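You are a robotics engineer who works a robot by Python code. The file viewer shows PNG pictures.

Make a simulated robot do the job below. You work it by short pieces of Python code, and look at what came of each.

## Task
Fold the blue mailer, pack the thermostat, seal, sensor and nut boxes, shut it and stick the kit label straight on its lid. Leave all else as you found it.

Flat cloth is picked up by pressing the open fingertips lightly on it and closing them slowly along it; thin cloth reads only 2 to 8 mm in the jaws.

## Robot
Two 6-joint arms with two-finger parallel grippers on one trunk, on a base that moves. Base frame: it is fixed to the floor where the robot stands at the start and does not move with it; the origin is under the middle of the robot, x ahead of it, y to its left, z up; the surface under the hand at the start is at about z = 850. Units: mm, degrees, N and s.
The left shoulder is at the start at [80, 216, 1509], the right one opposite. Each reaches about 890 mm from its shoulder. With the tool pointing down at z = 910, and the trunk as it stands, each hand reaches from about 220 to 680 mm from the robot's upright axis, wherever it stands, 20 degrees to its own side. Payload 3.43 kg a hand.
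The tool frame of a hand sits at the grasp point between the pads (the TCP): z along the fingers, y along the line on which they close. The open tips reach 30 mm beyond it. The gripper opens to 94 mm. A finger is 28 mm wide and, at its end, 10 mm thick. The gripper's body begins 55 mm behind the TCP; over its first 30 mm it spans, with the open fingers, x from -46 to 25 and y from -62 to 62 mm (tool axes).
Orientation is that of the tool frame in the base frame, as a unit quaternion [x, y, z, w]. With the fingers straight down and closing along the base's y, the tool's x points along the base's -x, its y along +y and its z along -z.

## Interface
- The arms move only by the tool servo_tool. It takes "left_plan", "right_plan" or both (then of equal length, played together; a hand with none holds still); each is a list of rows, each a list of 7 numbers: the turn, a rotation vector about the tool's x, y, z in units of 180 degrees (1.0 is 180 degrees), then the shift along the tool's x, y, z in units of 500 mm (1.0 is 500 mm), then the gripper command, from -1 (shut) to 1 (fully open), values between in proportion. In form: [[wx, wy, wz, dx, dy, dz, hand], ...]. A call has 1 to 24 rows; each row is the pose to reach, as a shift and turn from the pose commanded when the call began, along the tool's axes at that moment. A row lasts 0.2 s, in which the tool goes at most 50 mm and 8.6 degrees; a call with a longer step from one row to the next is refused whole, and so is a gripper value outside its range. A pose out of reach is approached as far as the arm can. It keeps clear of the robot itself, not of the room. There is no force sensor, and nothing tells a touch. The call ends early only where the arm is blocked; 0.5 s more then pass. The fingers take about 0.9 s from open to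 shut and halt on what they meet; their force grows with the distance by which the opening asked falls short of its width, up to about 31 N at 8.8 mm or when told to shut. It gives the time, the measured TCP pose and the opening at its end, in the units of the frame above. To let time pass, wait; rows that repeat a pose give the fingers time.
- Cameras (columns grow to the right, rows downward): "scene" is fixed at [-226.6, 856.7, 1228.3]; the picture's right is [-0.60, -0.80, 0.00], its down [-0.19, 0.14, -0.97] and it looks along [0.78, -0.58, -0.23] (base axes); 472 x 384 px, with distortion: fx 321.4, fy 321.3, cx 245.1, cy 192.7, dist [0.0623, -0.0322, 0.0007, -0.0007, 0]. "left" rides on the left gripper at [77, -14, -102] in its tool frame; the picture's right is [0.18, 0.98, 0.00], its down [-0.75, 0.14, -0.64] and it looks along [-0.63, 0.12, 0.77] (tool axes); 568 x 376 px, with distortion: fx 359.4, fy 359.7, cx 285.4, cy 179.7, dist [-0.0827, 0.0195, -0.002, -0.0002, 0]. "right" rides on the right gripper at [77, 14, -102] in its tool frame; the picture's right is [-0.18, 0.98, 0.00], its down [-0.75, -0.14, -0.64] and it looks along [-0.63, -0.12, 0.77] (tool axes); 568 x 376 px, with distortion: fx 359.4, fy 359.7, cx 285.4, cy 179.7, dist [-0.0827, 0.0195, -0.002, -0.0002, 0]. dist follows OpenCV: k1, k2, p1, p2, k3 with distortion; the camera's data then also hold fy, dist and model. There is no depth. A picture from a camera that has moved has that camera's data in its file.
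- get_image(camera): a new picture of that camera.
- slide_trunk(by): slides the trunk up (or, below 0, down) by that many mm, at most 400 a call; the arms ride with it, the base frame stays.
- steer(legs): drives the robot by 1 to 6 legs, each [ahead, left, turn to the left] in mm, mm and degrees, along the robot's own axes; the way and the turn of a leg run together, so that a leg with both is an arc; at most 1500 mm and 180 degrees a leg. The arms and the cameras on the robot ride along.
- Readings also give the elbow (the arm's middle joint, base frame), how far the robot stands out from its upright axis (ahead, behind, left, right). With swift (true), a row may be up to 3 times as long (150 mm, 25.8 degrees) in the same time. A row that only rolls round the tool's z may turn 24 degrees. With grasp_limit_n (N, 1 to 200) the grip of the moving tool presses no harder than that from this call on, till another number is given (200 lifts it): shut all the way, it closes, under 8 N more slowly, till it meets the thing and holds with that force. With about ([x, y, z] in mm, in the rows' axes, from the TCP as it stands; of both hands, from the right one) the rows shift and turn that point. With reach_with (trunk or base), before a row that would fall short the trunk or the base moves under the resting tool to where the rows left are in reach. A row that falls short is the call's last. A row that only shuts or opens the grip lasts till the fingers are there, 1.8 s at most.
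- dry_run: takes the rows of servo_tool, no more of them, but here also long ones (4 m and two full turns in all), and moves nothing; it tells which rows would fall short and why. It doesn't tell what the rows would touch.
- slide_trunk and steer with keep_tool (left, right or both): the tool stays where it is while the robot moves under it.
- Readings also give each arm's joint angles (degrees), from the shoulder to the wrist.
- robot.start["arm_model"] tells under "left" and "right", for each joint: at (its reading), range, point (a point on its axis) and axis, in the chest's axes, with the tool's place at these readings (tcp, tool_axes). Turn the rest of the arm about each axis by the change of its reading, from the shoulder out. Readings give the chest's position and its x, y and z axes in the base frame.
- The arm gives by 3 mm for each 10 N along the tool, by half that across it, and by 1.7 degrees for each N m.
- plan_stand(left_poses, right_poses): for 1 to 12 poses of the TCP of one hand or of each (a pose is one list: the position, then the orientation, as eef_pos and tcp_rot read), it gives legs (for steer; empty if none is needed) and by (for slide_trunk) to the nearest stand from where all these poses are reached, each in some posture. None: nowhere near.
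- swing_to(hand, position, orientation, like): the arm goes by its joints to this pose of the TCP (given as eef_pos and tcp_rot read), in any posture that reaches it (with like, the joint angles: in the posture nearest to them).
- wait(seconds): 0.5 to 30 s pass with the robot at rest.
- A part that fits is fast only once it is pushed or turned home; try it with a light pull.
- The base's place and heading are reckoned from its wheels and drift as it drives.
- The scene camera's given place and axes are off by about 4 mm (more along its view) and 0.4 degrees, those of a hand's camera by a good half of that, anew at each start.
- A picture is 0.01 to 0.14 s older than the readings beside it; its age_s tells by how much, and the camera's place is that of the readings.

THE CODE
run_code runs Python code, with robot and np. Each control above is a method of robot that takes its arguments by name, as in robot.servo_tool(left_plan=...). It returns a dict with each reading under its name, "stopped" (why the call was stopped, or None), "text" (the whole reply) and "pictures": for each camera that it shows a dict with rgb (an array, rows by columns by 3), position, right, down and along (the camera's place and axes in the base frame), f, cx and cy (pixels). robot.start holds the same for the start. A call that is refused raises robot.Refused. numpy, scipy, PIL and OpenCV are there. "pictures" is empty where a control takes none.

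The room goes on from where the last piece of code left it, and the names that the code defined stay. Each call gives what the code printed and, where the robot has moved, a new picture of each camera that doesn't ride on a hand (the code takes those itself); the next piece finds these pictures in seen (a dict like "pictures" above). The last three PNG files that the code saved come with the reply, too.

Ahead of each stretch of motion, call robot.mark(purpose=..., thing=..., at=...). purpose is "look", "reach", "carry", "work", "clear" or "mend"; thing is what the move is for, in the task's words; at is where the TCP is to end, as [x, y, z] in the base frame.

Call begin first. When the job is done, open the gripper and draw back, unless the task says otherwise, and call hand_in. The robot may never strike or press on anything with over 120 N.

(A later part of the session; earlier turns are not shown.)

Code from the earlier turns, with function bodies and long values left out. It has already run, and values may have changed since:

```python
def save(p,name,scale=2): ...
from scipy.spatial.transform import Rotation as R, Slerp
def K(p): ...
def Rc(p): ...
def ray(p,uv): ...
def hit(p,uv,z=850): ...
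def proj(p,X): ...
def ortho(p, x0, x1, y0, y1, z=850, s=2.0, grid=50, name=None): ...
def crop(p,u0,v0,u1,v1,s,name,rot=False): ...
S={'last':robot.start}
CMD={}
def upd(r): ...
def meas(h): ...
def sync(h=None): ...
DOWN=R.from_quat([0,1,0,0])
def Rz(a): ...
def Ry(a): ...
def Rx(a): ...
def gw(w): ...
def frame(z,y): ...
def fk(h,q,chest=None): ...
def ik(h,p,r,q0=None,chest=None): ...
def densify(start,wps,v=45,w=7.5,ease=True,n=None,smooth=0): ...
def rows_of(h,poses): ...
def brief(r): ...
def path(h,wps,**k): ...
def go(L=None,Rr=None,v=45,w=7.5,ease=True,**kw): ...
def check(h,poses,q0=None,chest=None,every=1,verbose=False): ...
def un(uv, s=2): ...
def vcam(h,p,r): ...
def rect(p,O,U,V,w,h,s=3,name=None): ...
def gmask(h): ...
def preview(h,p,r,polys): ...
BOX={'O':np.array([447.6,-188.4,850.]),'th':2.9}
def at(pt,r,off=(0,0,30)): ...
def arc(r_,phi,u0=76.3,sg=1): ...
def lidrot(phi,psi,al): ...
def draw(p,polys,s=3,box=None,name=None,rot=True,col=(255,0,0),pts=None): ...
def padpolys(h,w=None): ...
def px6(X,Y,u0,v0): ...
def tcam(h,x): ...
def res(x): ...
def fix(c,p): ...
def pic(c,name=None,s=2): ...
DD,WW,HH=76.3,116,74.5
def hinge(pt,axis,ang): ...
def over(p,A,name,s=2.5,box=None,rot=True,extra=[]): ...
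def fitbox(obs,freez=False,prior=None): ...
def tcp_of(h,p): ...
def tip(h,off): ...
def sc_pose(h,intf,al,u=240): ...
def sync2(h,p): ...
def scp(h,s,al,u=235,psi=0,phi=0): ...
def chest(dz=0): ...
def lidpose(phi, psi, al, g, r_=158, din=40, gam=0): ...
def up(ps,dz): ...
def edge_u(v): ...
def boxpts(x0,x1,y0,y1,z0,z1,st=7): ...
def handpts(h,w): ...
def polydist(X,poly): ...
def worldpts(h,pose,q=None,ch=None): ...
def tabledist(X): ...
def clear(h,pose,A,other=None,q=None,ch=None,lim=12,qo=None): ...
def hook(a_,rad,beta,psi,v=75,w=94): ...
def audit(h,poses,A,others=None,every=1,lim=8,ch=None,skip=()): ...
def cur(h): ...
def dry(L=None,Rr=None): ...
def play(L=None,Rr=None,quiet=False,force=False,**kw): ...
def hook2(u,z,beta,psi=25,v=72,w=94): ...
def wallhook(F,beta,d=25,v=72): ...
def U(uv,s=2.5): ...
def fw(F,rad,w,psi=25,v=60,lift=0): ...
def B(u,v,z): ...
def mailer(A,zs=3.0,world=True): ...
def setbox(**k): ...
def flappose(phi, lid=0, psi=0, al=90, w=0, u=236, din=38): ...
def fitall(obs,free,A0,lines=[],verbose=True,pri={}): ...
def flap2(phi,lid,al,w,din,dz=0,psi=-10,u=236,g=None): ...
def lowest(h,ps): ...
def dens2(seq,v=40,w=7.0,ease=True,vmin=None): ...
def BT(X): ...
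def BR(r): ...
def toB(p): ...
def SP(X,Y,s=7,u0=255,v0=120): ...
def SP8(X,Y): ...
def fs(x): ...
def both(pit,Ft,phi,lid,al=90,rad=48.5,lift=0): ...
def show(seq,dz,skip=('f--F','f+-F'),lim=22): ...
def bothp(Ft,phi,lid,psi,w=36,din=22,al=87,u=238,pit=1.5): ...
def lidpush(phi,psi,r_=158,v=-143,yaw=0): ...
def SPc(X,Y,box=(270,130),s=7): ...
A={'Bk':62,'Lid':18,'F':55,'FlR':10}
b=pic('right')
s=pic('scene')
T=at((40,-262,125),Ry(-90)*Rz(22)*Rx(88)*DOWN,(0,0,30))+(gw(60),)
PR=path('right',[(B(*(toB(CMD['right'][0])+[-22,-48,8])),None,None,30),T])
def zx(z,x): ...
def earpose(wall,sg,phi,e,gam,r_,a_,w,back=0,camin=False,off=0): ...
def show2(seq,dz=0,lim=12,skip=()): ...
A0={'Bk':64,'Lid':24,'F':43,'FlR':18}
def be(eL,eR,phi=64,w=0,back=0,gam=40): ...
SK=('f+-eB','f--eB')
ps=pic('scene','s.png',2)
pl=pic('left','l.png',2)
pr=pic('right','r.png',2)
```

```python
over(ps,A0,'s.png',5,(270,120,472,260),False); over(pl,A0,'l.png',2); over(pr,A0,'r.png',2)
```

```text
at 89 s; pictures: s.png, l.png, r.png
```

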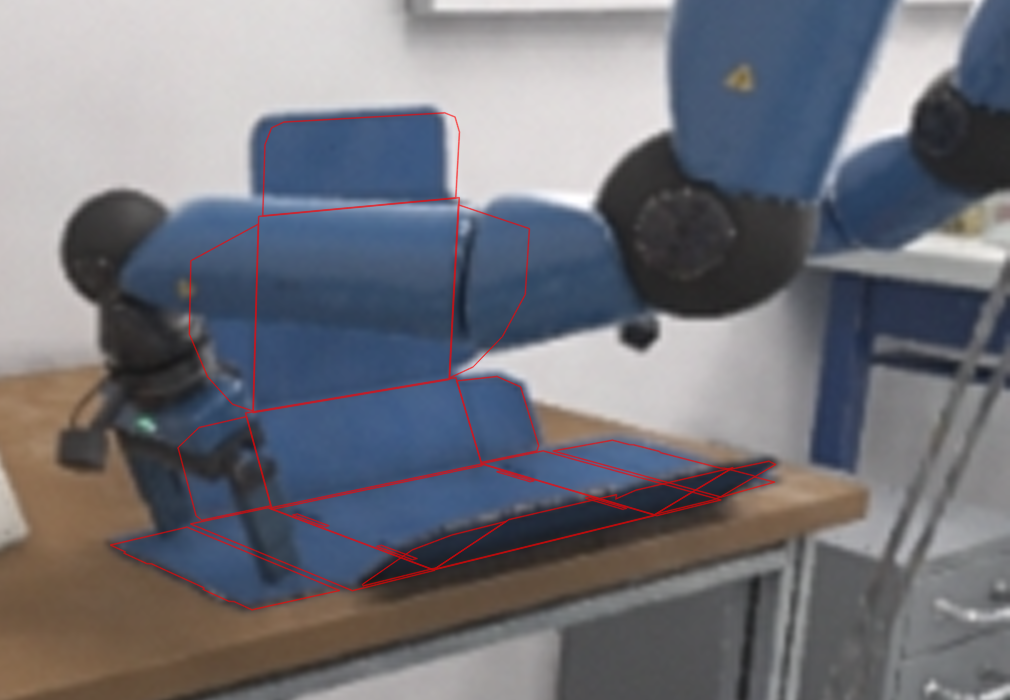

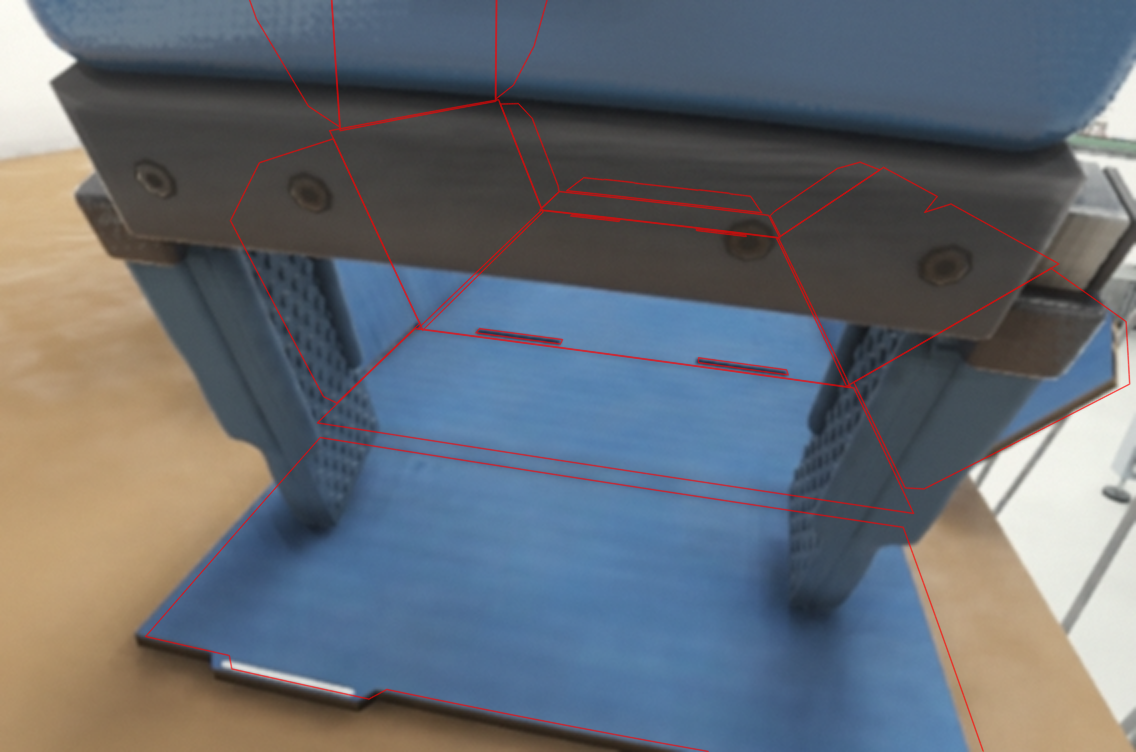

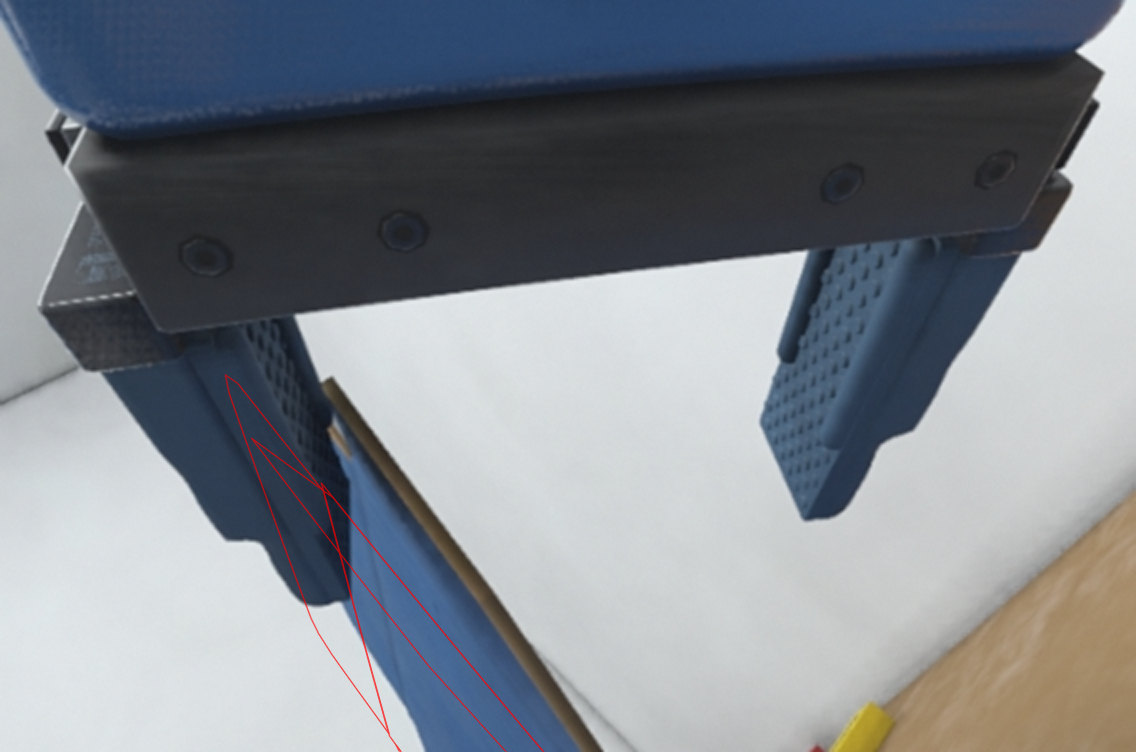

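```python
def audit2(h,poses,A,others=None,every=1,lim=8,ch=None,skip=(),q0=None,qo=None):
    q=q0; worst=0; Q=[]
    for i,ps in enumerate(poses):
        q,e=ik(h,ps[0],ps[1],q,ch); worst=max(worst,e); Q.append(q)
        if i%every and i!=len(poses)-1: continue
        o=None if others is None else (others[min(i,len(others)-1)] if isinstance(others,list) else others)
        A_=A(i) if callable(A) else (A[min(i,len(A)-1)] if isinstance(A,list) else A)
        c=[x for x in clear(h,ps,A_,o,q,ch,lim,qo) if not x.startswith(tuple(skip))] 
        if c or e>1: print('  ',h[0],i,np.round(toB(ps[0])),'IK %.0f'%e if e>1 else '',c)
    Q=np.array(Q); print(h,len(poses),'rows, ik',round(worst,1),'min',np.round(Q.min(0)),'max',np.round(Q.max(0)),'step',np.round(np.abs(np.diff(Q,axis=0)).max()) if len(Q)>1 else 0,'end',np.round(Q[-1]))
    return Q
p0,r0,g0=cur('right')
w1=(p0+BR(R.identity()).apply([-4,-45,-8]),r0,1.0)
PRE=earpose('B',-1,64,0,40,29,28,60,back=75)
mid=((w1[0]+PRE[0])/2+BR(R.identity()).apply([0,-14,0]),Slerp([0,1],R.concatenate([r0,PRE[1]]))(.5),0.7)
PR=path('right',[w1,mid,PRE],v=35)
audit2('right',PR,A0,cur('left'))
es=np.arange(0,133,12); PR2=[earpose('B',-1,64,e,40,29,28,0) for e in es]
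audit2('right',PR2,[dict(A0,eBR=e) for e in es],cur('left'),skip=('f+-eB','f--eB'),qo=S['last']['left_joint angles'])
for dz in (0,-40,-70):
    print(dz); PL2=[earpose('B',1,64,0,40,29,28,50,back=45)]+[earpose('B',1,64,e,40,29,28,0) for e in es]
    audit2('left',PL2,[A0]+[dict(A0,eBL=e) for e in es],skip=('f+-eB','f--eB'),ch=chest(dz),q0=[10,20,0,60,45,-95,-90],every=100)
    e2=np.arange(0,133,12)
    audit2('right',[earpose('F',-1,88,e,90,50,30,0,camin=True) for e in e2],[dict(A0,F=88,eFR=e) for e in e2],skip=('f+-eF','f--eF'),ch=chest(dz),q0=[0,0,0,90,0,-95,90],every=100)
    audit2('left',[earpose('F',1,88,e,90,50,30,0,camin=True) for e in e2],[dict(A0,F=88,eFL=e) for e in e2],skip=('f+-eF','f--eF'),ch=chest(dz),q0=[0,0,0,90,0,-95,-90],every=100)
```

```text
r 0 [ 136. -189.  149.]  ['f+-FlR 0']
right 9 rows, ik 0.0 min [  19.   16.    0.   51.   46. -109.  -88.] max [  27.   24.    0.   57.   85. -100.  -74.] step 6.0 end [  19.   24.    0.   55.   46. -109.  -88.]
   r 1 [  88. -164.   50.]  ['body-FlR 7']
   r 2 [  79. -161.   54.]  ['body-FlR 4']
   r 3 [  71. -156.   58.]  ['body-FlR 3']
   r 4 [  63. -149.   62.]  ['body-FlR 3']
   r 5 [  58. -140.   64.]  ['body-FlR 4']
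   r 10 [ 58. -89.  64.]  ['body-Lid 4']
   r 11 [ 63. -80.  62.]  ['body-Lid 0']
right 12 rows, ik 0.0 min [ -37.  -11.    0.   51.  -33. -100.  -88.] max [ 13.  21.   0. 106.  48. -70.  75.] step 20.0 end [ -37.   12.    0.   77.  -33. -100.   75.]
0
   l 0 [110. 200.  71.] IK 8 []
   l 12 [63. 80. 62.] IK 88 ['body-Lid 0', 'arm-Lid 0', 'arm-Tuck 1']
left 13 rows, ik 172.3 min [ -36.   43.    0.    2.  -41.  -97. -107.] max [ 15.  49.   0.  12.  45. -60.  89.] step 50.0 end [-36.  47.   0.   2. -41. -78.  89.]
   r 11 [-57. -94.  82.]  ['f+-F 6']
right 12 rows, ik 0.0 min [ -31.  -18.    0.  112.   -1. -100.   -5.] max [-24. -11.   0. 118.  -1. -99. 120.] step 13.0 end [ -31.  -11.    0.  112.   -1. -100.   -5.]
   l 11 [-57.  94.  82.]  ['f--F 6']
left 12 rows, ik 0.0 min [ -20.  -16.    0.  112.   -0. -100.  -28.] max [-10. -11.   0. 117.  -0. -99.  94.] step 12.0 end [ -20.  -11.    0.  113.   -0. -100.  -28.]
-40
   l 12 [63. 80. 62.]  ['body-Lid 0']
left 13 rows, ik 0.0 min [ -34.   -7.    0.   35.  -34. -110.  -98.] max [ 15.  38.   0. 110.  44. -79.  57.] step 23.0 end [-34.   7.   0.  90. -34. -98.  57.]
   r 11 [-57. -94.  82.]  ['f+-F 6']
right 12 rows, ik 0.0 min [ -31.  -17.    0.  119.   -1. -107.   -6.] max [ -24.  -10.    0.  125.   -1. -106.  120.] step 13.0 end [ -31.  -10.    0.  119.   -1. -107.   -6.]
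   l 11 [-57.  94.  82.]  ['f--F 6']
left 12 rows, ik 0.0 min [ -20.  -15.    0.  119.   -0. -107.  -28.] max [ -10.  -10.    0.  123.   -0. -106.   94.] step 12.0 end [ -20.  -10.    0.  119.   -0. -107.  -28.]
-70
   l 0 [110. 200.  71.] IK 5 []
   l 12 [63. 80. 62.]  ['body-Lid 0']
left 13 rows, ik 5.1 min [ -34.   -6.    0.   44.  -35. -115.  -92.] max [ 15.  35.   0. 115.  45. -85.  54.] step 18.0 end [ -34.    7.    0.   95.  -35. -102.   54.]
   r 11 [-57. -94.  82.]  ['f+-F 6']
right 12 rows, ik 0.0 min [ -31.  -16.    0.  123.   -1. -113.   -6.] max [ -24.   -8.    0.  129.   -1. -112.  120.] step 13.0 end [ -31.   -8.    0.  123.   -1. -113.   -6.]
   l 11 [-57.  94.  82.]  ['f--F 6']
left 12 rows, ik 0.0 min [ -20.  -14.    0.  123.   -0. -113.  -29.] max [ -10.   -8.    0.  128.   -0. -112.   94.] step 12.0 end [ -20.   -9.    0.  124.   -0. -113.  -29.]
at 89 s; pictures: none, as the robot has not moved
```

```python
robot.mark(purpose='reach',thing='blue mailer: back right ear',at=list(map(float,earpose('B',-1,64,0,40,29,28,0)[0])))
play(None,PR)
pr=pic('right'); ps=pic('scene'); pl=pic('left')
over(pr,A0,'r.png',2.5,extra=padpolys('right')); over(ps,A0,'s.png',5,(270,120,472,260),False)
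```

```text
dry: every row is in reach 
t=91.9 stop=None
 l [470.8  56.2 885.9] w=93.8 err=[2.4 1.5 4.8] 0.5deg q=[  19.    4.    0.   85.   23.  -99. -113.]
 r [ 530.7 -409.3  935. ] w=59.7 err=[-0.9  0.1 -3.2] 0.4deg q=[  20.   24.    0.   55.   46. -109.  -88.]
at 92 s; pictures: scene, r.png, s.png
```

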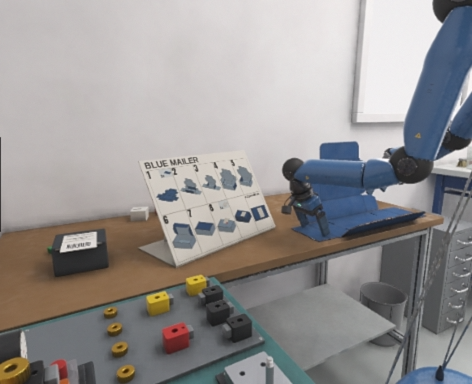

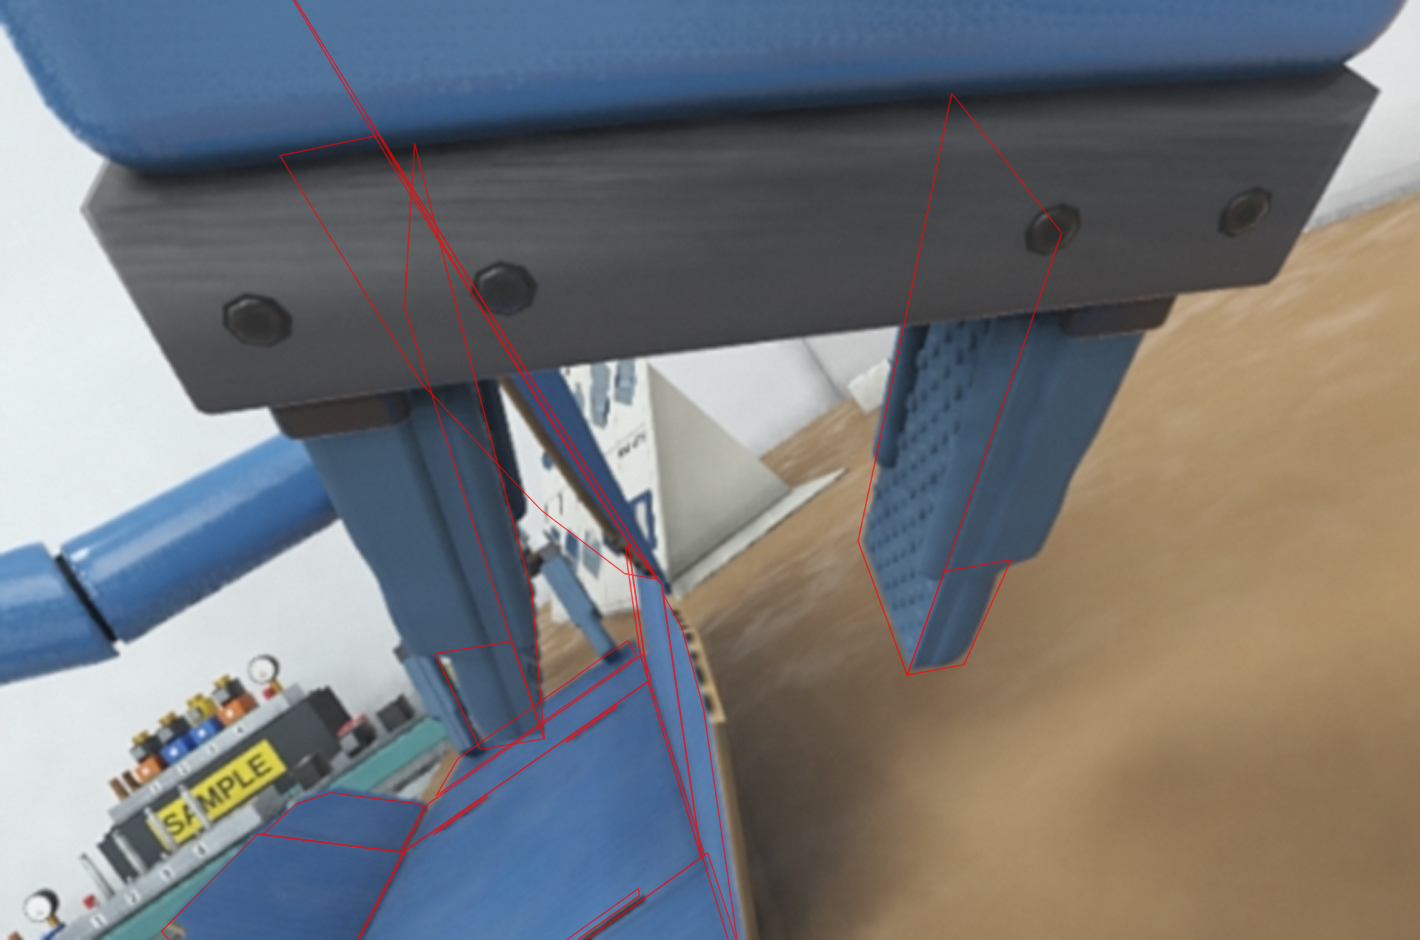

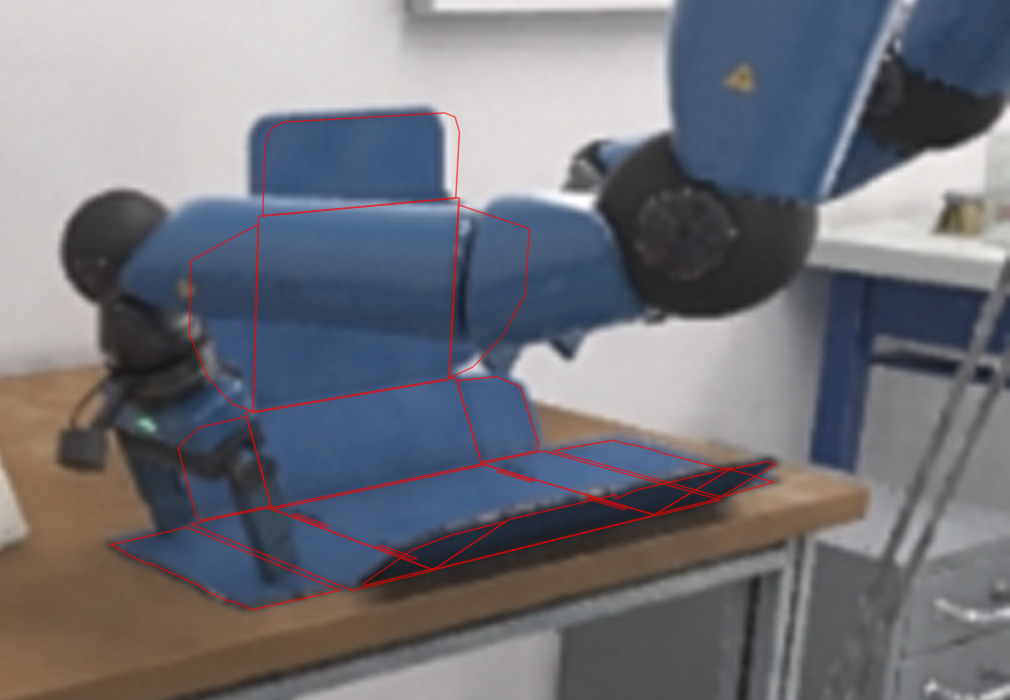

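```python
sync2('right',pr)
A0=dict(A0,Lid=20,FlR=14)
EP=lambda e,w,back=0,phi=64: earpose('B',-1,phi,e,40,30,28,w,back)
PR=path('right',[EP(0,30,35),EP(0,24,0)],v=28)+[EP(0,0)]
audit2('right',PR,A0,lim=5)
play(None,PR)
pr=pic('right'); over(pr,A0,'r.png',2,extra=padpolys('right'))
print(tip('right',(0,0,30)))
```

```text
reading vs picture [-0.7  0.4 -0.4] [-0.1 -0.1  0.1]
   r 4 [  98. -165.   46.]  ['f+-eBR 0', 'f--eBR 0']
right 5 rows, ik 0.0 min [  13.   21.    0.   51.   46. -107.  -88.] max [  18.   23.    0.   54.   48. -100.  -88.] step 3.0 end [  13.   21.    0.   51.   48. -100.  -88.]
dry: every row is in reach 
t=93.8 stop=None
 l [470.8  56.2 885.9] w=93.8 err=[2.4 1.5 4.8] 0.5deg q=[  19.    4.    0.   85.   23.  -99. -113.]
 r [ 516.6 -351.8  898.3] w=6.3 err=[-0.9 -1.9  2.5] 0.3deg q=[  13.   20.    0.   52.   48. -101.  -88.]
[  88.7 -144.5   31. ]
at 94 s; pictures: scene, r.png
```

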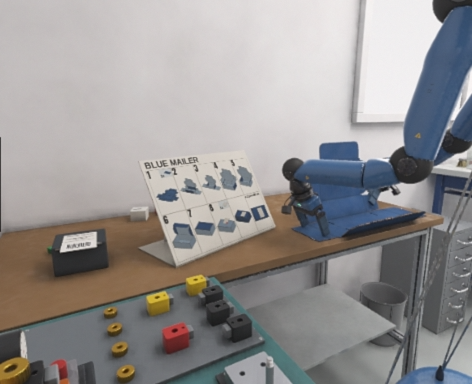

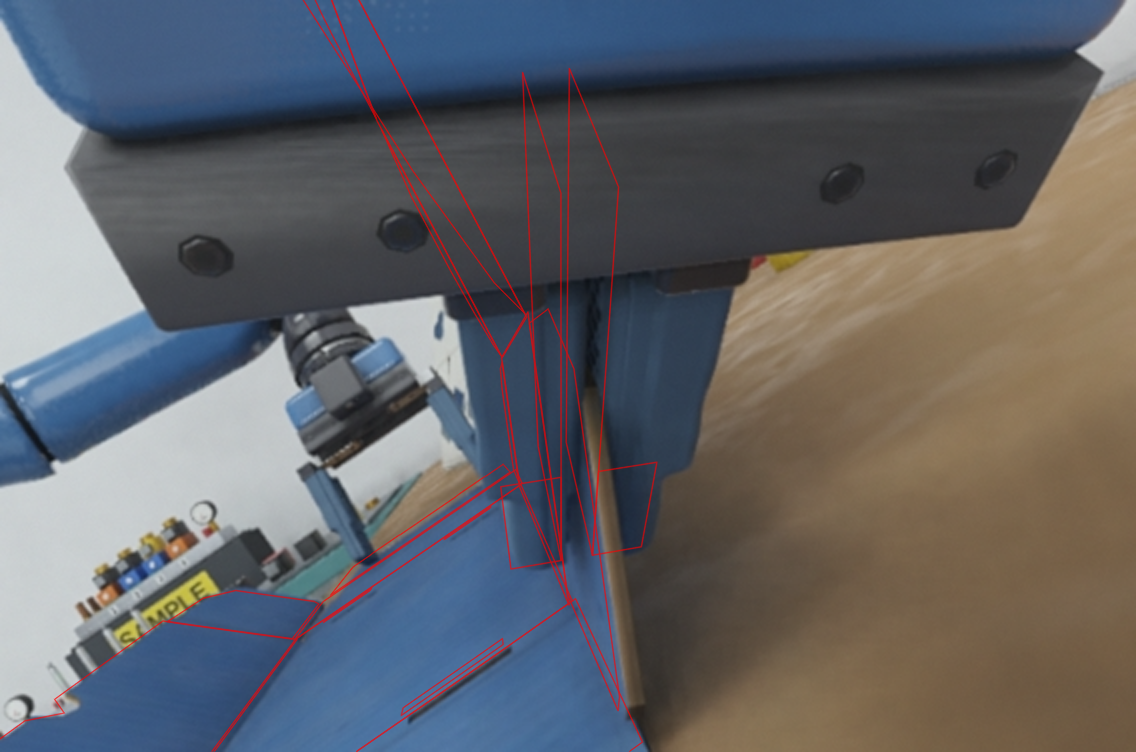

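```python
robot.mark(purpose='work',thing='blue mailer: fold back right ear in',at=list(map(float,EP(128,0)[0])))
PR=[EP(e,0) for e in [3,9,16,24,32,40,48,56,64,70]]
play(None,PR)
pr=pic('right'); pl=pic('left'); ps=pic('scene'); A1=dict(A0,eBR=70)
over(pr,A1,'r.png',2); over(pl,A1,'l.png',2); over(ps,A1,'s.png',5,(270,120,472,260),False)
```

```text
dry: every row is in reach 
t=96.2 stop=None
 l [470.7  56.2 885.9] w=93.8 err=[2.3 1.5 4.8] 0.5deg q=[  19.    4.    0.   85.   23.  -99. -113.]
 r [ 478.2 -312.7  918.3] w=6.3 err=[-0.3 -0.9  1.5] 0.4deg q=[-10. -11.   0. 107.   9. -70.  -1.]
at 96 s; pictures: scene, r.png, l.png, s.png
```

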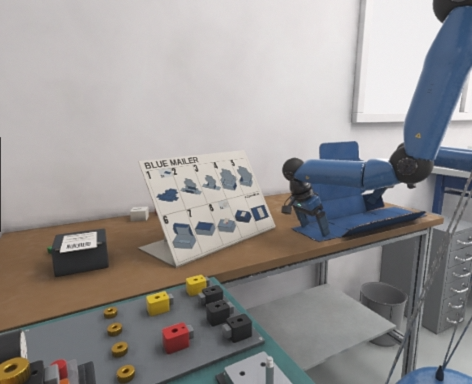

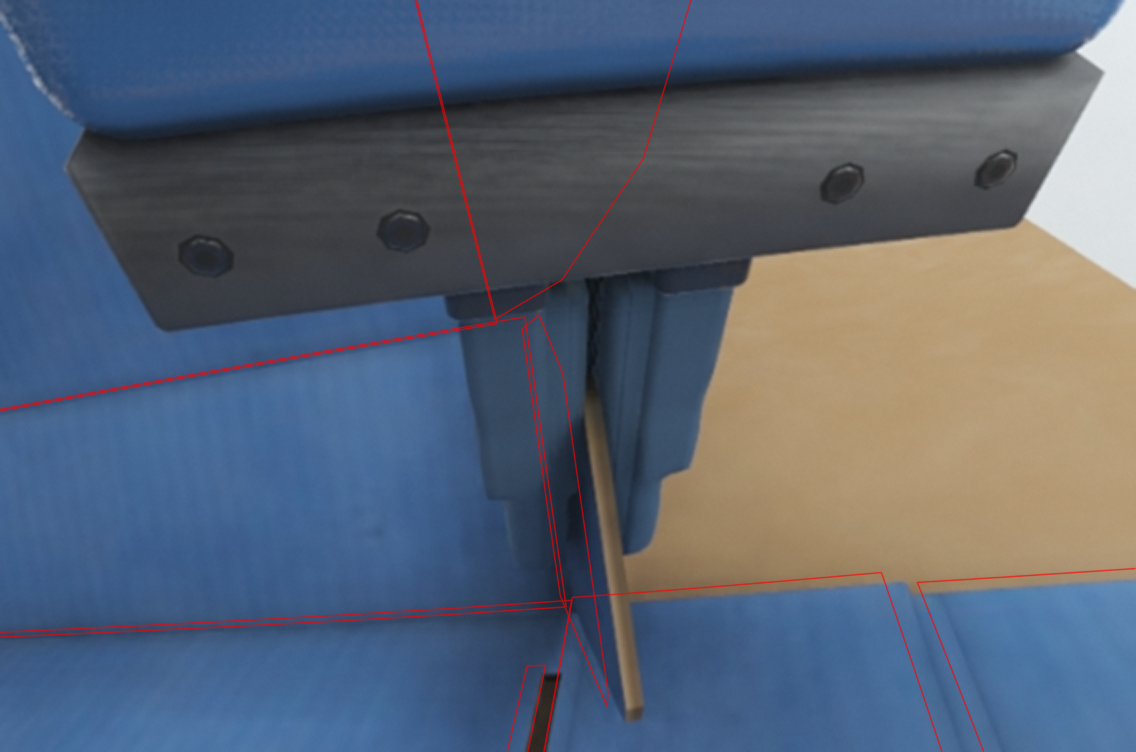

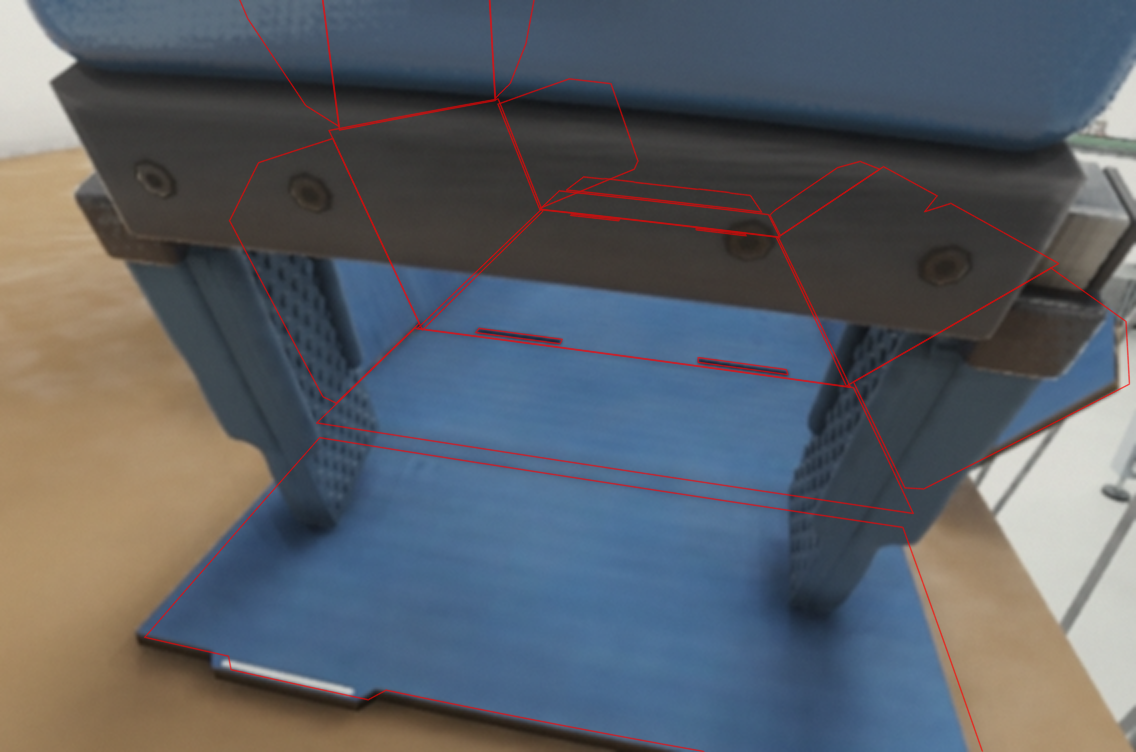

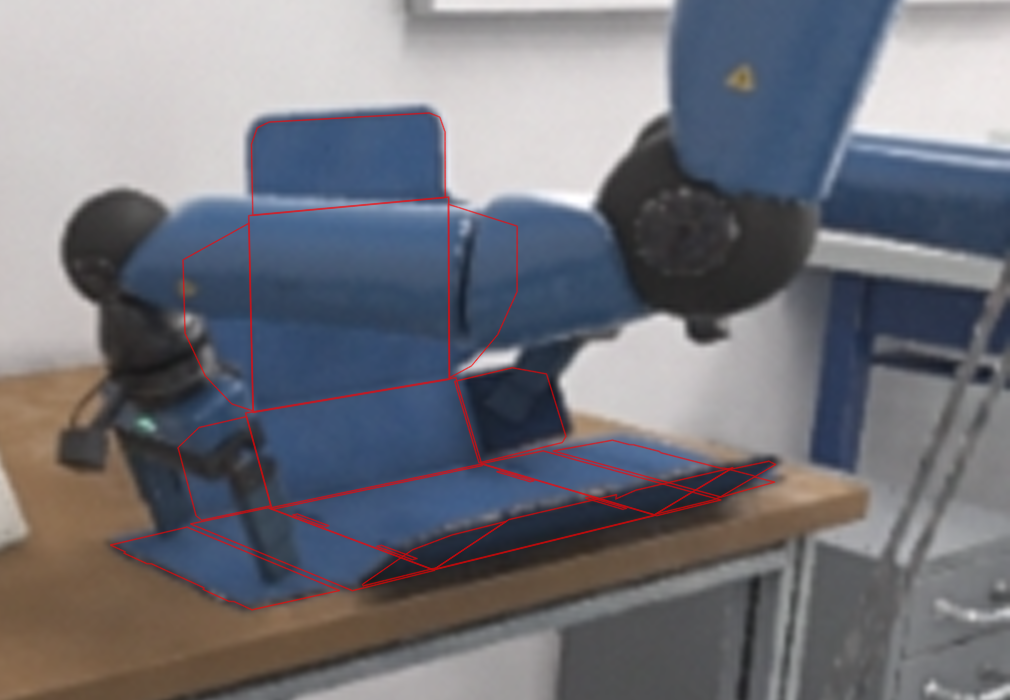

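```python
def fe(sg,F,w,lift=0,gap=0,a_=32):
    """vertical tool at a front ear: near pad at the ear's top edge (wall at angle F), opening w"""
    f=np.radians(F); ue=-DD-71.5*np.cos(f)-1.5*np.sin(f)-gap; z=1.5+71.5*np.sin(f)-21+lift
    return at((ue+max(w,3)/2,sg*(114.5+a_),z),zx((0,0,-1),(0,-sg,0)))+(gw(w) if w>0 else -1.,)
PRa=[EP(e,0) for e in [74,81,89,97,105,113,121,127,131]]+[EP(131,16)]
st=PRa[-1]
PRb=densify(st,[EP(122,26,22),EP(108,40,62),fe(-1,43,80,75,12),fe(-1,43,80,42,12)],v=38)
Aend=dict(A0,eBR=72)
audit2('right',PRa,[dict(A0,eBR=e) for e in [74,81,89,97,105,113,121,127,131,131]],cur('left'),skip=('f+-eB','f--eB'))
audit2('right',PRb,Aend,cur('left'),q0=ik('right',st[0],st[1])[0])
print(dry(None,PRa+PRb))
```

```text
r 6 [ 59. -88.  65.]  ['body-Lid 6']
   r 7 [ 61. -84.  64.]  ['body-Lid 1']
   r 8 [ 63. -81.  63.]  ['body-Lid 0']
   r 9 [ 63. -81.  63.]  ['f+-Bk 3', 'body-Lid 0']
right 10 rows, ik 0.0 min [-37. -11.   0.  78. -32. -99.   6.] max [-14.  11.   0. 106.   4. -70.  74.] step 12.0 end [-37.  11.   0.  78. -32. -99.  74.]
   r 0 [ 59. -80.  71.]  ['body-Lid 0']
right 16 rows, ik 0.0 min [ -38.  -20.    0.   83.  -32. -111.   54.] max [-26.   9.   0. 127.  -0. -98. 122.] step 9.0 end [ -26.  -20.    0.  123.   -0. -103.  122.]
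dry: every row is in reach 
True
at 96 s; pictures: scene
```

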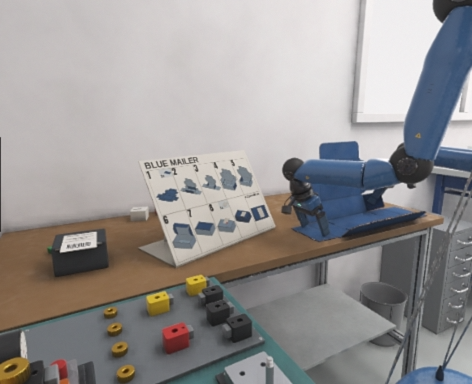

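```python
play(None,PRa,quiet=True)
pr0=pic('right')
robot.mark(purpose='reach',thing='blue mailer: front right ear',at=list(map(float,fe(-1,88,0)[0])))
play(None,PRb)
pr=pic('right'); pl=pic('left'); ps=pic('scene'); A1=dict(A0,eBR=72)
over(pr0,dict(A0,eBR=131),'r0.png',1.5); over(pr,A1,'r.png',2); over(ps,A1,'s.png',5,(270,120,472,260),False)
```

```text
dry: every row is in reach 
dry: every row is in reach 
t=102.5 stop=None
 l [469.9  56.3 886.3] w=93.8 err=[1.5 1.6 5.2] 0.4deg q=[  19.    4.    0.   85.   23.  -99. -113.]
 r [ 321.2 -308.1  950.6] w=82.6 err=[-0.2  0.5 -0.7] 0.3deg q=[ -26.  -20.    0.  123.   -0. -103.  122.]
at 103 s; pictures: scene, r0.png, r.png, s.png
```

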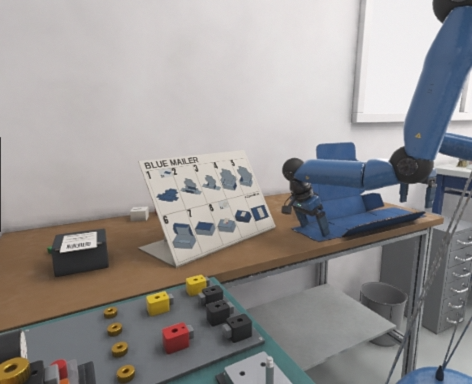

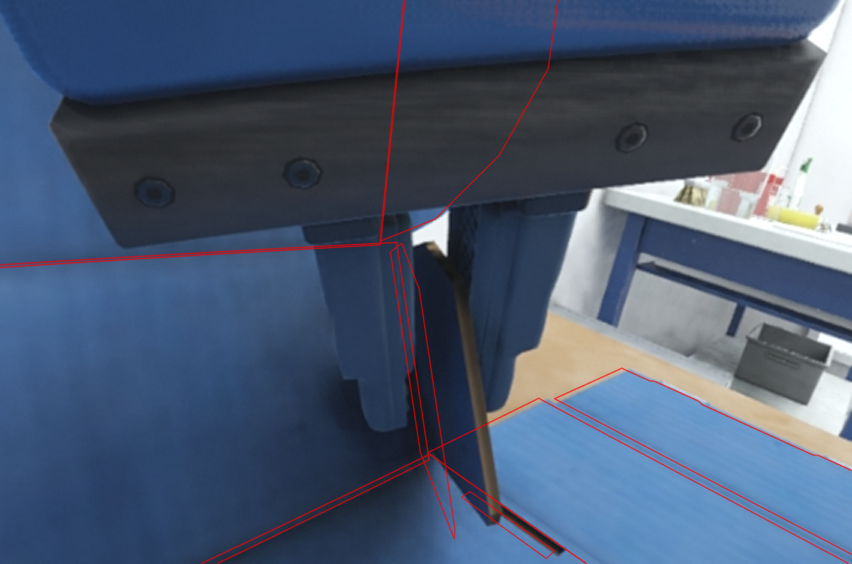

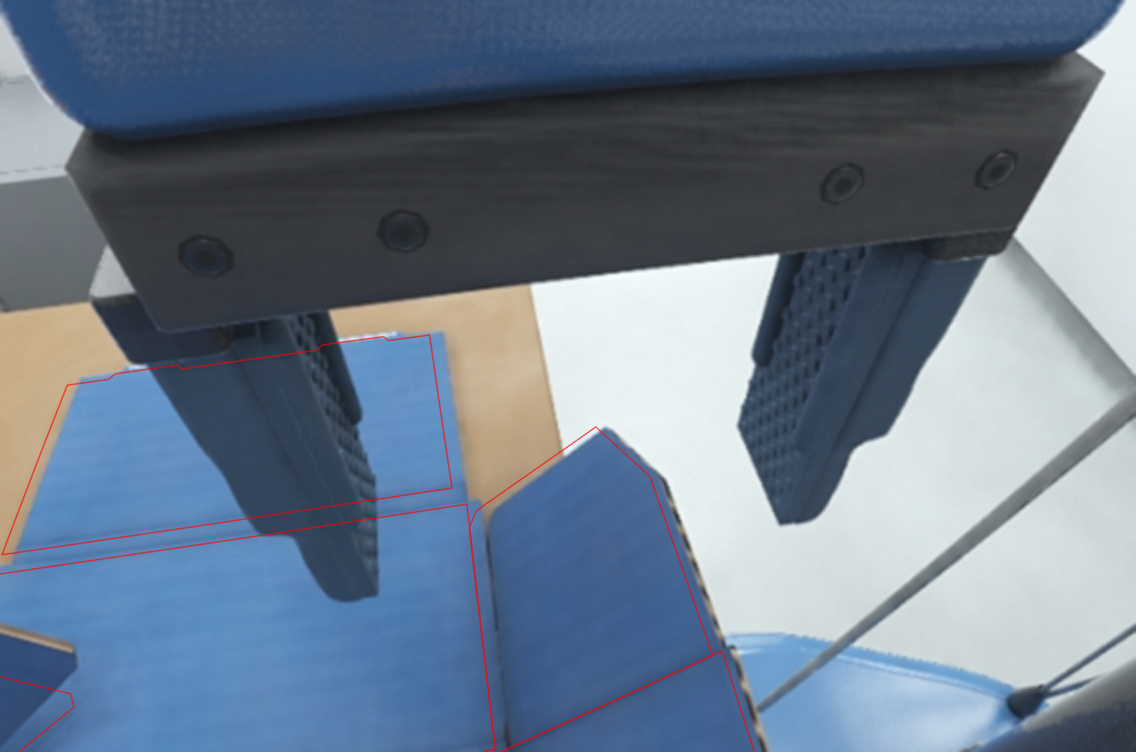

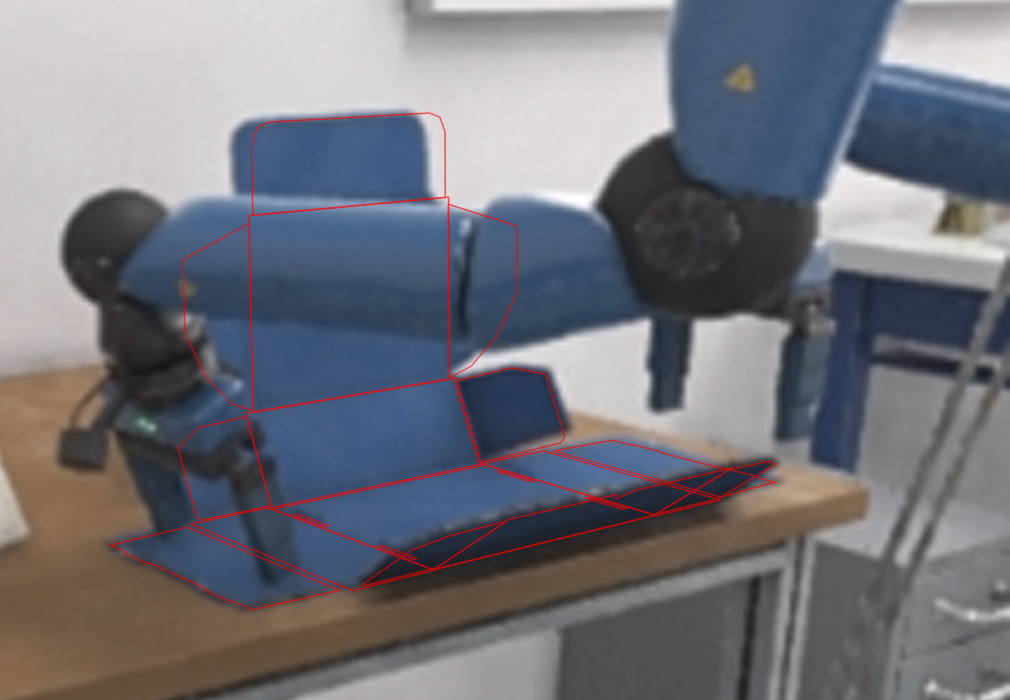

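```python
crop(pl,0,0,568,376,2,'l.png',True)
U2=lambda *uv: un(uv,2)
obs=[(pr,U2(443,333),'iR',11),(pr,U2(80,378),'iR',2),(pr,U2(481,501),'oR',3),(pr,U2(605,428),'eFR',3),(pr,U2(663,480),'eFR',4),(pr,U2(728,648),'eFR',5),(pr,U2(75,650),'eBR',2),
 (pl,U2(138,635),'iL',2),(pl,U2(478,331),'',(55.5,110,3)),(pl,U2(560,342),'',(24.5,110,3)),(pl,U2(697,361),'',(-24.5,110,3)),(pl,U2(787,373),'',(-55.5,110,3))]
A1=fitall(obs,['x','y','th','F','eBR'],dict(A0,eBR=68))
print(BOX); over(pr,A1,'r.png',2); over(pl,A1,'l.png',2)
```

```text
{'x': 437.8, 'y': -174.3, 'th': -7.2, 'F': 43.1, 'eBR': 62.4} res [ 1.3 -0.9  0.6 -1.8  1.8 -1.8 -1.4 -0.4  0.2  0.3  1.3 -5.9 -2.7  0.2 -0.   4.8 -0.7  1.7 -1.3  1.5 -1.2  1.4 -0.8  1. ]
{'O': array([ 437.8, -174.3,  850. ]), 'th': -7.173379633908381, 'pit': 0.0, 'lift': 0.0, 'rol': 0.0}
at 103 s; pictures: r.png, l.png
```

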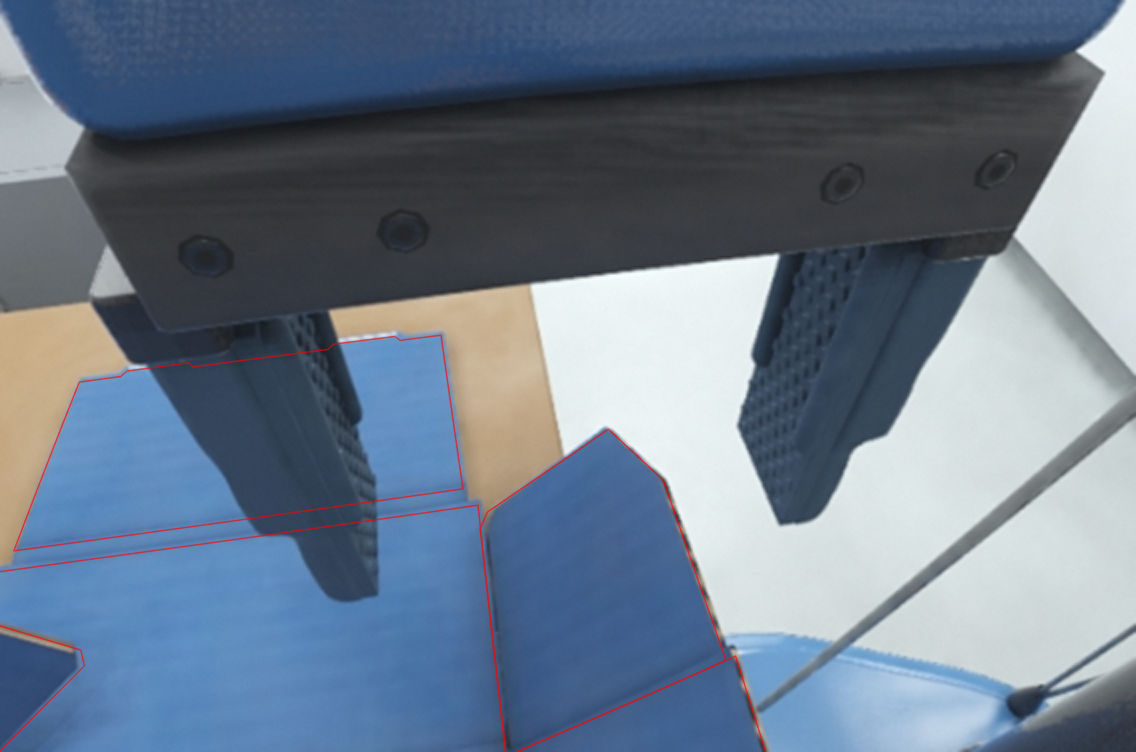

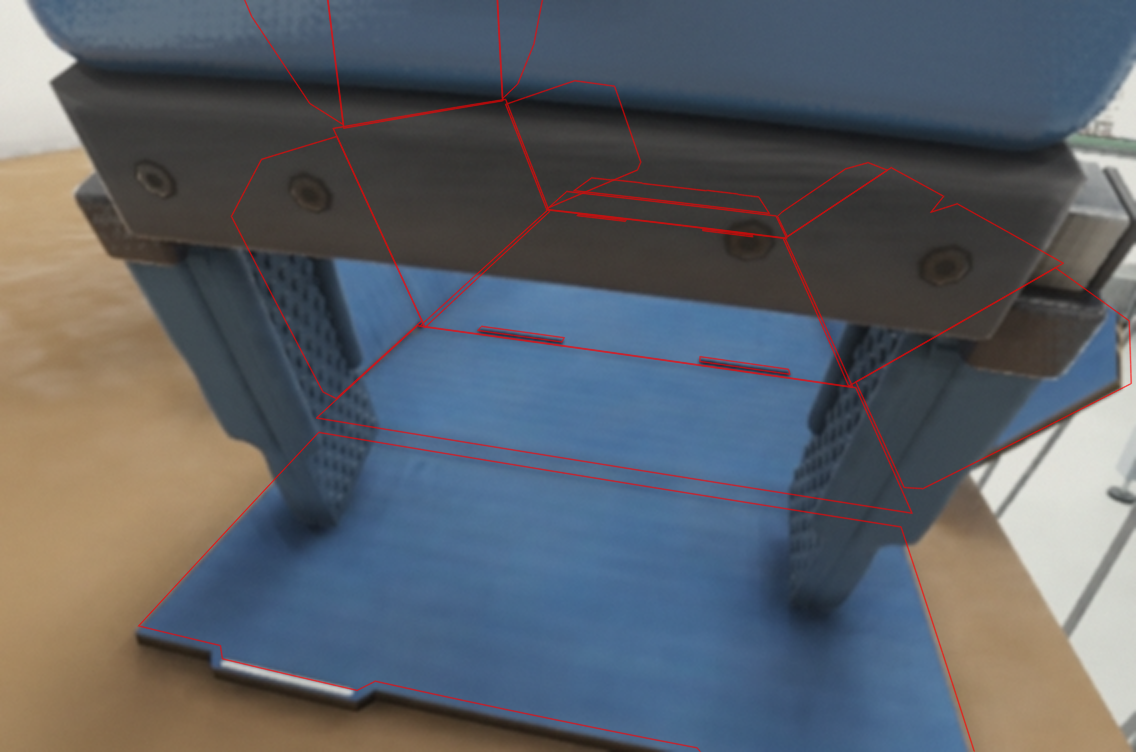

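```python
A0=dict(A1,Lid=15)
PR=path('right',[fe(-1,43,58,0,7),fe(-1,50,54,0,0),fe(-1,62,44),fe(-1,75,32),fe(-1,88,18,0,5)],v=24)+[fe(-1,88,0)]
for p_ in PR: print(np.round(toB(p_[0]+p_[1].apply([0,0,30]))),round((p_[2]+1)*47))
play(None,PR)
pr=pic('right'); over(pr,dict(A0,F=88),'r.png',2,extra=padpolys('right'))
print(tip('right',(0,0,30)))
```

```text
[-101. -147.   60.] 74
[-106. -147.   37.] 62
[ -95. -147.   37.] 52
[ -80. -147.   50.] 29
[ -76. -147.   52.] 18
[ -79. -147.   52.] 0
dry: every row is in reach 
t=104.0 stop=None
 l [470.4  54.8 885.2] w=93.7 err=[2.  0.1 4.1] 0.3deg q=[  19.    4.    0.   85.   23.  -99. -113.]
 r [ 342.6 -311.4  932.6] w=1.8 err=[ 1.3 -1.6  0.6] 0.6deg q=[ -24.  -18.    0.  118.   -0. -100.  120.]
[ -77.  -147.9   52.6]
at 104 s; pictures: scene, r.png
```

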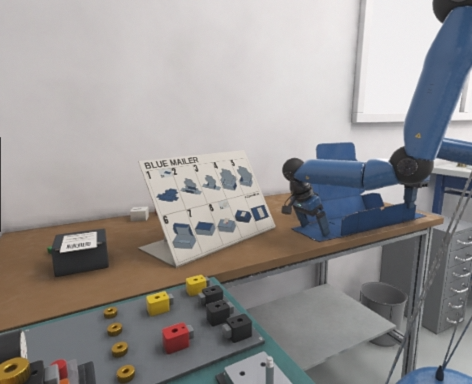

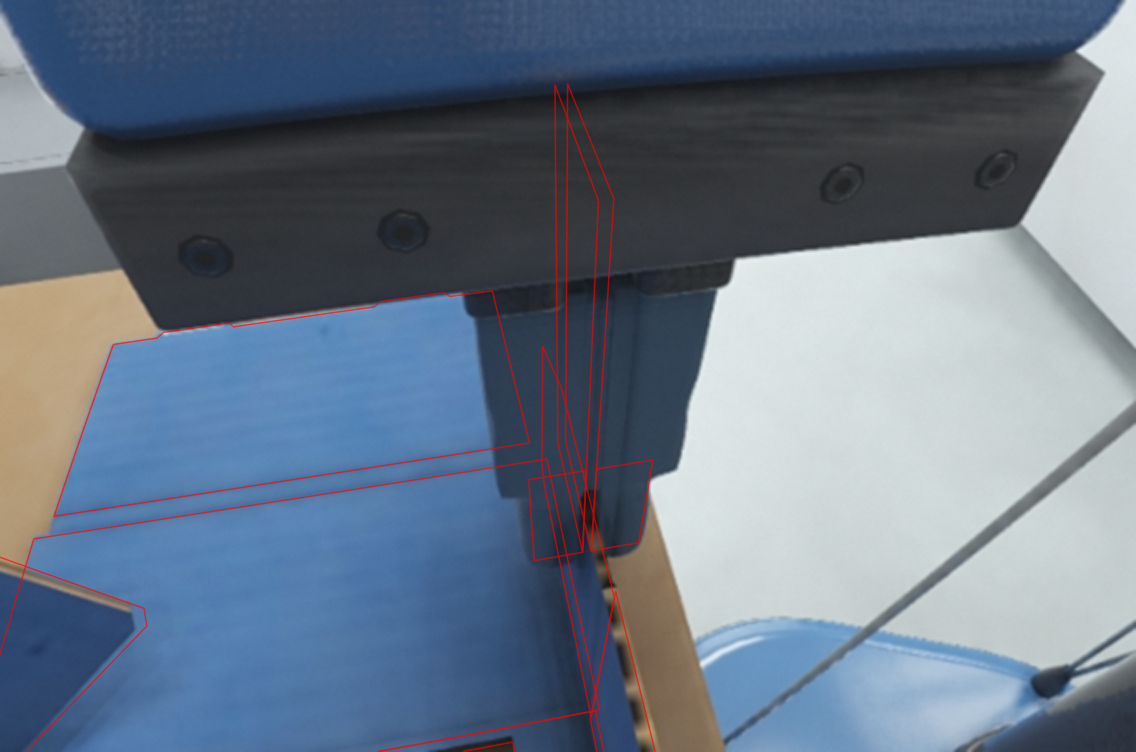

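```python
def wingpose(sg,om,s,psi=0,d=18,ut=-49,w=0,back=0,prox=False,off=0):
    dr=lambda a: np.array([0,sg*np.cos(np.radians(a)),np.sin(np.radians(a))])
    a3=dr(om+s); uu=np.array([1.,0,0]); c,s_=np.cos(np.radians(psi)),np.sin(np.radians(psi))
    z=c*uu-s_*a3; x=(s_*uu+c*a3)*(-1 if prox else 1)
    pt=np.array([ut,sg*WW,1.5])+75.5*dr(om)+7*dr(om+s/2)+d*a3-z*back+off*dr(om+s+90)
    return at(pt,zx(z,x))+(gw(w) if w>0 else -1.,)
def wA(sg,om,s,A): n='L' if sg>0 else 'R'; return dict(A,**{'o'+n:om,'s1'+n:s/2,'s2'+n:s/2})
def chest2(dx=0,dy=0,dz=0): return (np.array(S['last']['chest position'])+[dx,dy,dz],np.array(S['last']['chest axes']).T)
BOXs=dict(BOX); setbox(O=B(-58,0,0))
def bestik(h,ps,ch,seeds):
    out=[]
    for q0 in seeds:
        q,e=ik(h,ps[0],ps[1],q0,ch)
        if e<1 and not any(np.abs(q-o).max()<3 for o in out): out.append(q)
    return out
KS=[(0,0),(20,0),(40,0),(40,30),(40,60),(40,95),(60,65),(88,30)]
for psi in (0,25,40):
  for dx,dz in ((-58,0),(-150,0),(-150,-60),(-220,-60)):
    ch=chest2(dx,0,dz)
    for h,sg in (('right',-1),('left',1)):
        seeds=[[0,0,0,70,a_,b_,c_] for a_ in (-100,0,100) for b_ in(-60,60) for c_ in (-100,0,100)]
        for q in bestik(h,wingpose(sg,0,0,psi,back=40),ch,seeds):
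            Q=[q];wst=0
            for k in KS:
                q,e=ik(h,*wingpose(sg,*k,psi)[:2],q,ch); Q.append(q); wst=max(wst,e)
            el=fk(h,Q[0],ch)[2][3]-ch[0]
            if wst<1: print(psi,dx,dz,h,np.round(Q[0]),'->',np.round(Q[-3]),np.round(Q[-1]),'elb',np.round(el[:2]))
BOX.update(BOXs)
```

```text
0 -58 0 right [ 68. -35.   0.  61. 116. -78. 113.] -> [100. -50.   0.  81.  87. -92. -13.] [ 99. -58.   0.  86.  88. -91.   0.] elb [ 13. -52.]
0 -150 0 right [ -45.  -19.    0.   60. -121.  -66.   56.] -> [ -46.  -20.    0.   78. -112.  -59.  -97.] [ -55.  -17.    0.   82. -102.  -64.  -91.] elb [  18. -276.]
0 -150 -60 right [ -45.  -28.    0.   80. -116.  -61.   44.] -> [ -46.  -25.    0.   94. -105.  -56. -109.] [ -55.  -21.    0.   97.  -97.  -62. -103.] elb [ -19. -312.]
0 -220 -60 right [ -26.  -20.    0.   77. -131.  -46.   51.] -> [ -33.  -17.    0.   89. -111.  -43. -107.] [ -42.  -14.    0.   92. -100.  -50. -102.] elb [  -5. -256.]
25 -58 0 right [ 105.  -24.    0.   61. -117.  110.  -57.] -> [ -75.  -22.    0.   94.  -70.  -93. -118.] [ -76.  -20.    0.  102.  -68.  -91. -111.] elb [ 107. -110.]
25 -58 0 right [ 105.  -24.    0.   61.   63. -110.  123.] -> [-75. -22.   0.  94. 110.  93.  62.] [-76. -20.   0. 102. 112.  91.  69.] elb [ 107. -110.]
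25 -58 0 left [ 70.  -6.   0.  50.  81. -98. 133.] -> [-44. -35.   0. 101.  94.  52.  60.] [-55. -35.   0. 110. 107.  58.  64.] elb [ 81. 211.]
25 -150 0 right [ 34. -19.   0.  59. -60.  67. -56.] -> [ -52.  -16.    0.   90.  -76.  -73. -126.] [ -56.  -14.    0.   98.  -69.  -73. -120.] elb [   9. -169.]
25 -150 0 right [ 34. -19.   0.  60. 120. -67. 124.] -> [-52. -16.   0.  90. 104.  73.  54.] [-56. -14.   0.  98. 111.  73.  60.] elb [   9. -169.]
25 -150 -60 right [ 34. -28.   0.  80. -65.  61. -44.] -> [ -52.  -19.    0.  103.  -73.  -76. -136.] [ -56.  -16.    0.  109.  -66.  -77. -130.] elb [ -34. -139.]
25 -150 -60 right [ 34. -28.   0.  80. 115. -61. 136.] -> [-52. -19.   0. 103. 107.  76.  44.] [-56. -16.   0. 109. 114.  77.  50.] elb [ -34. -139.]
at 104 s; pictures: none, as the robot has not moved
```

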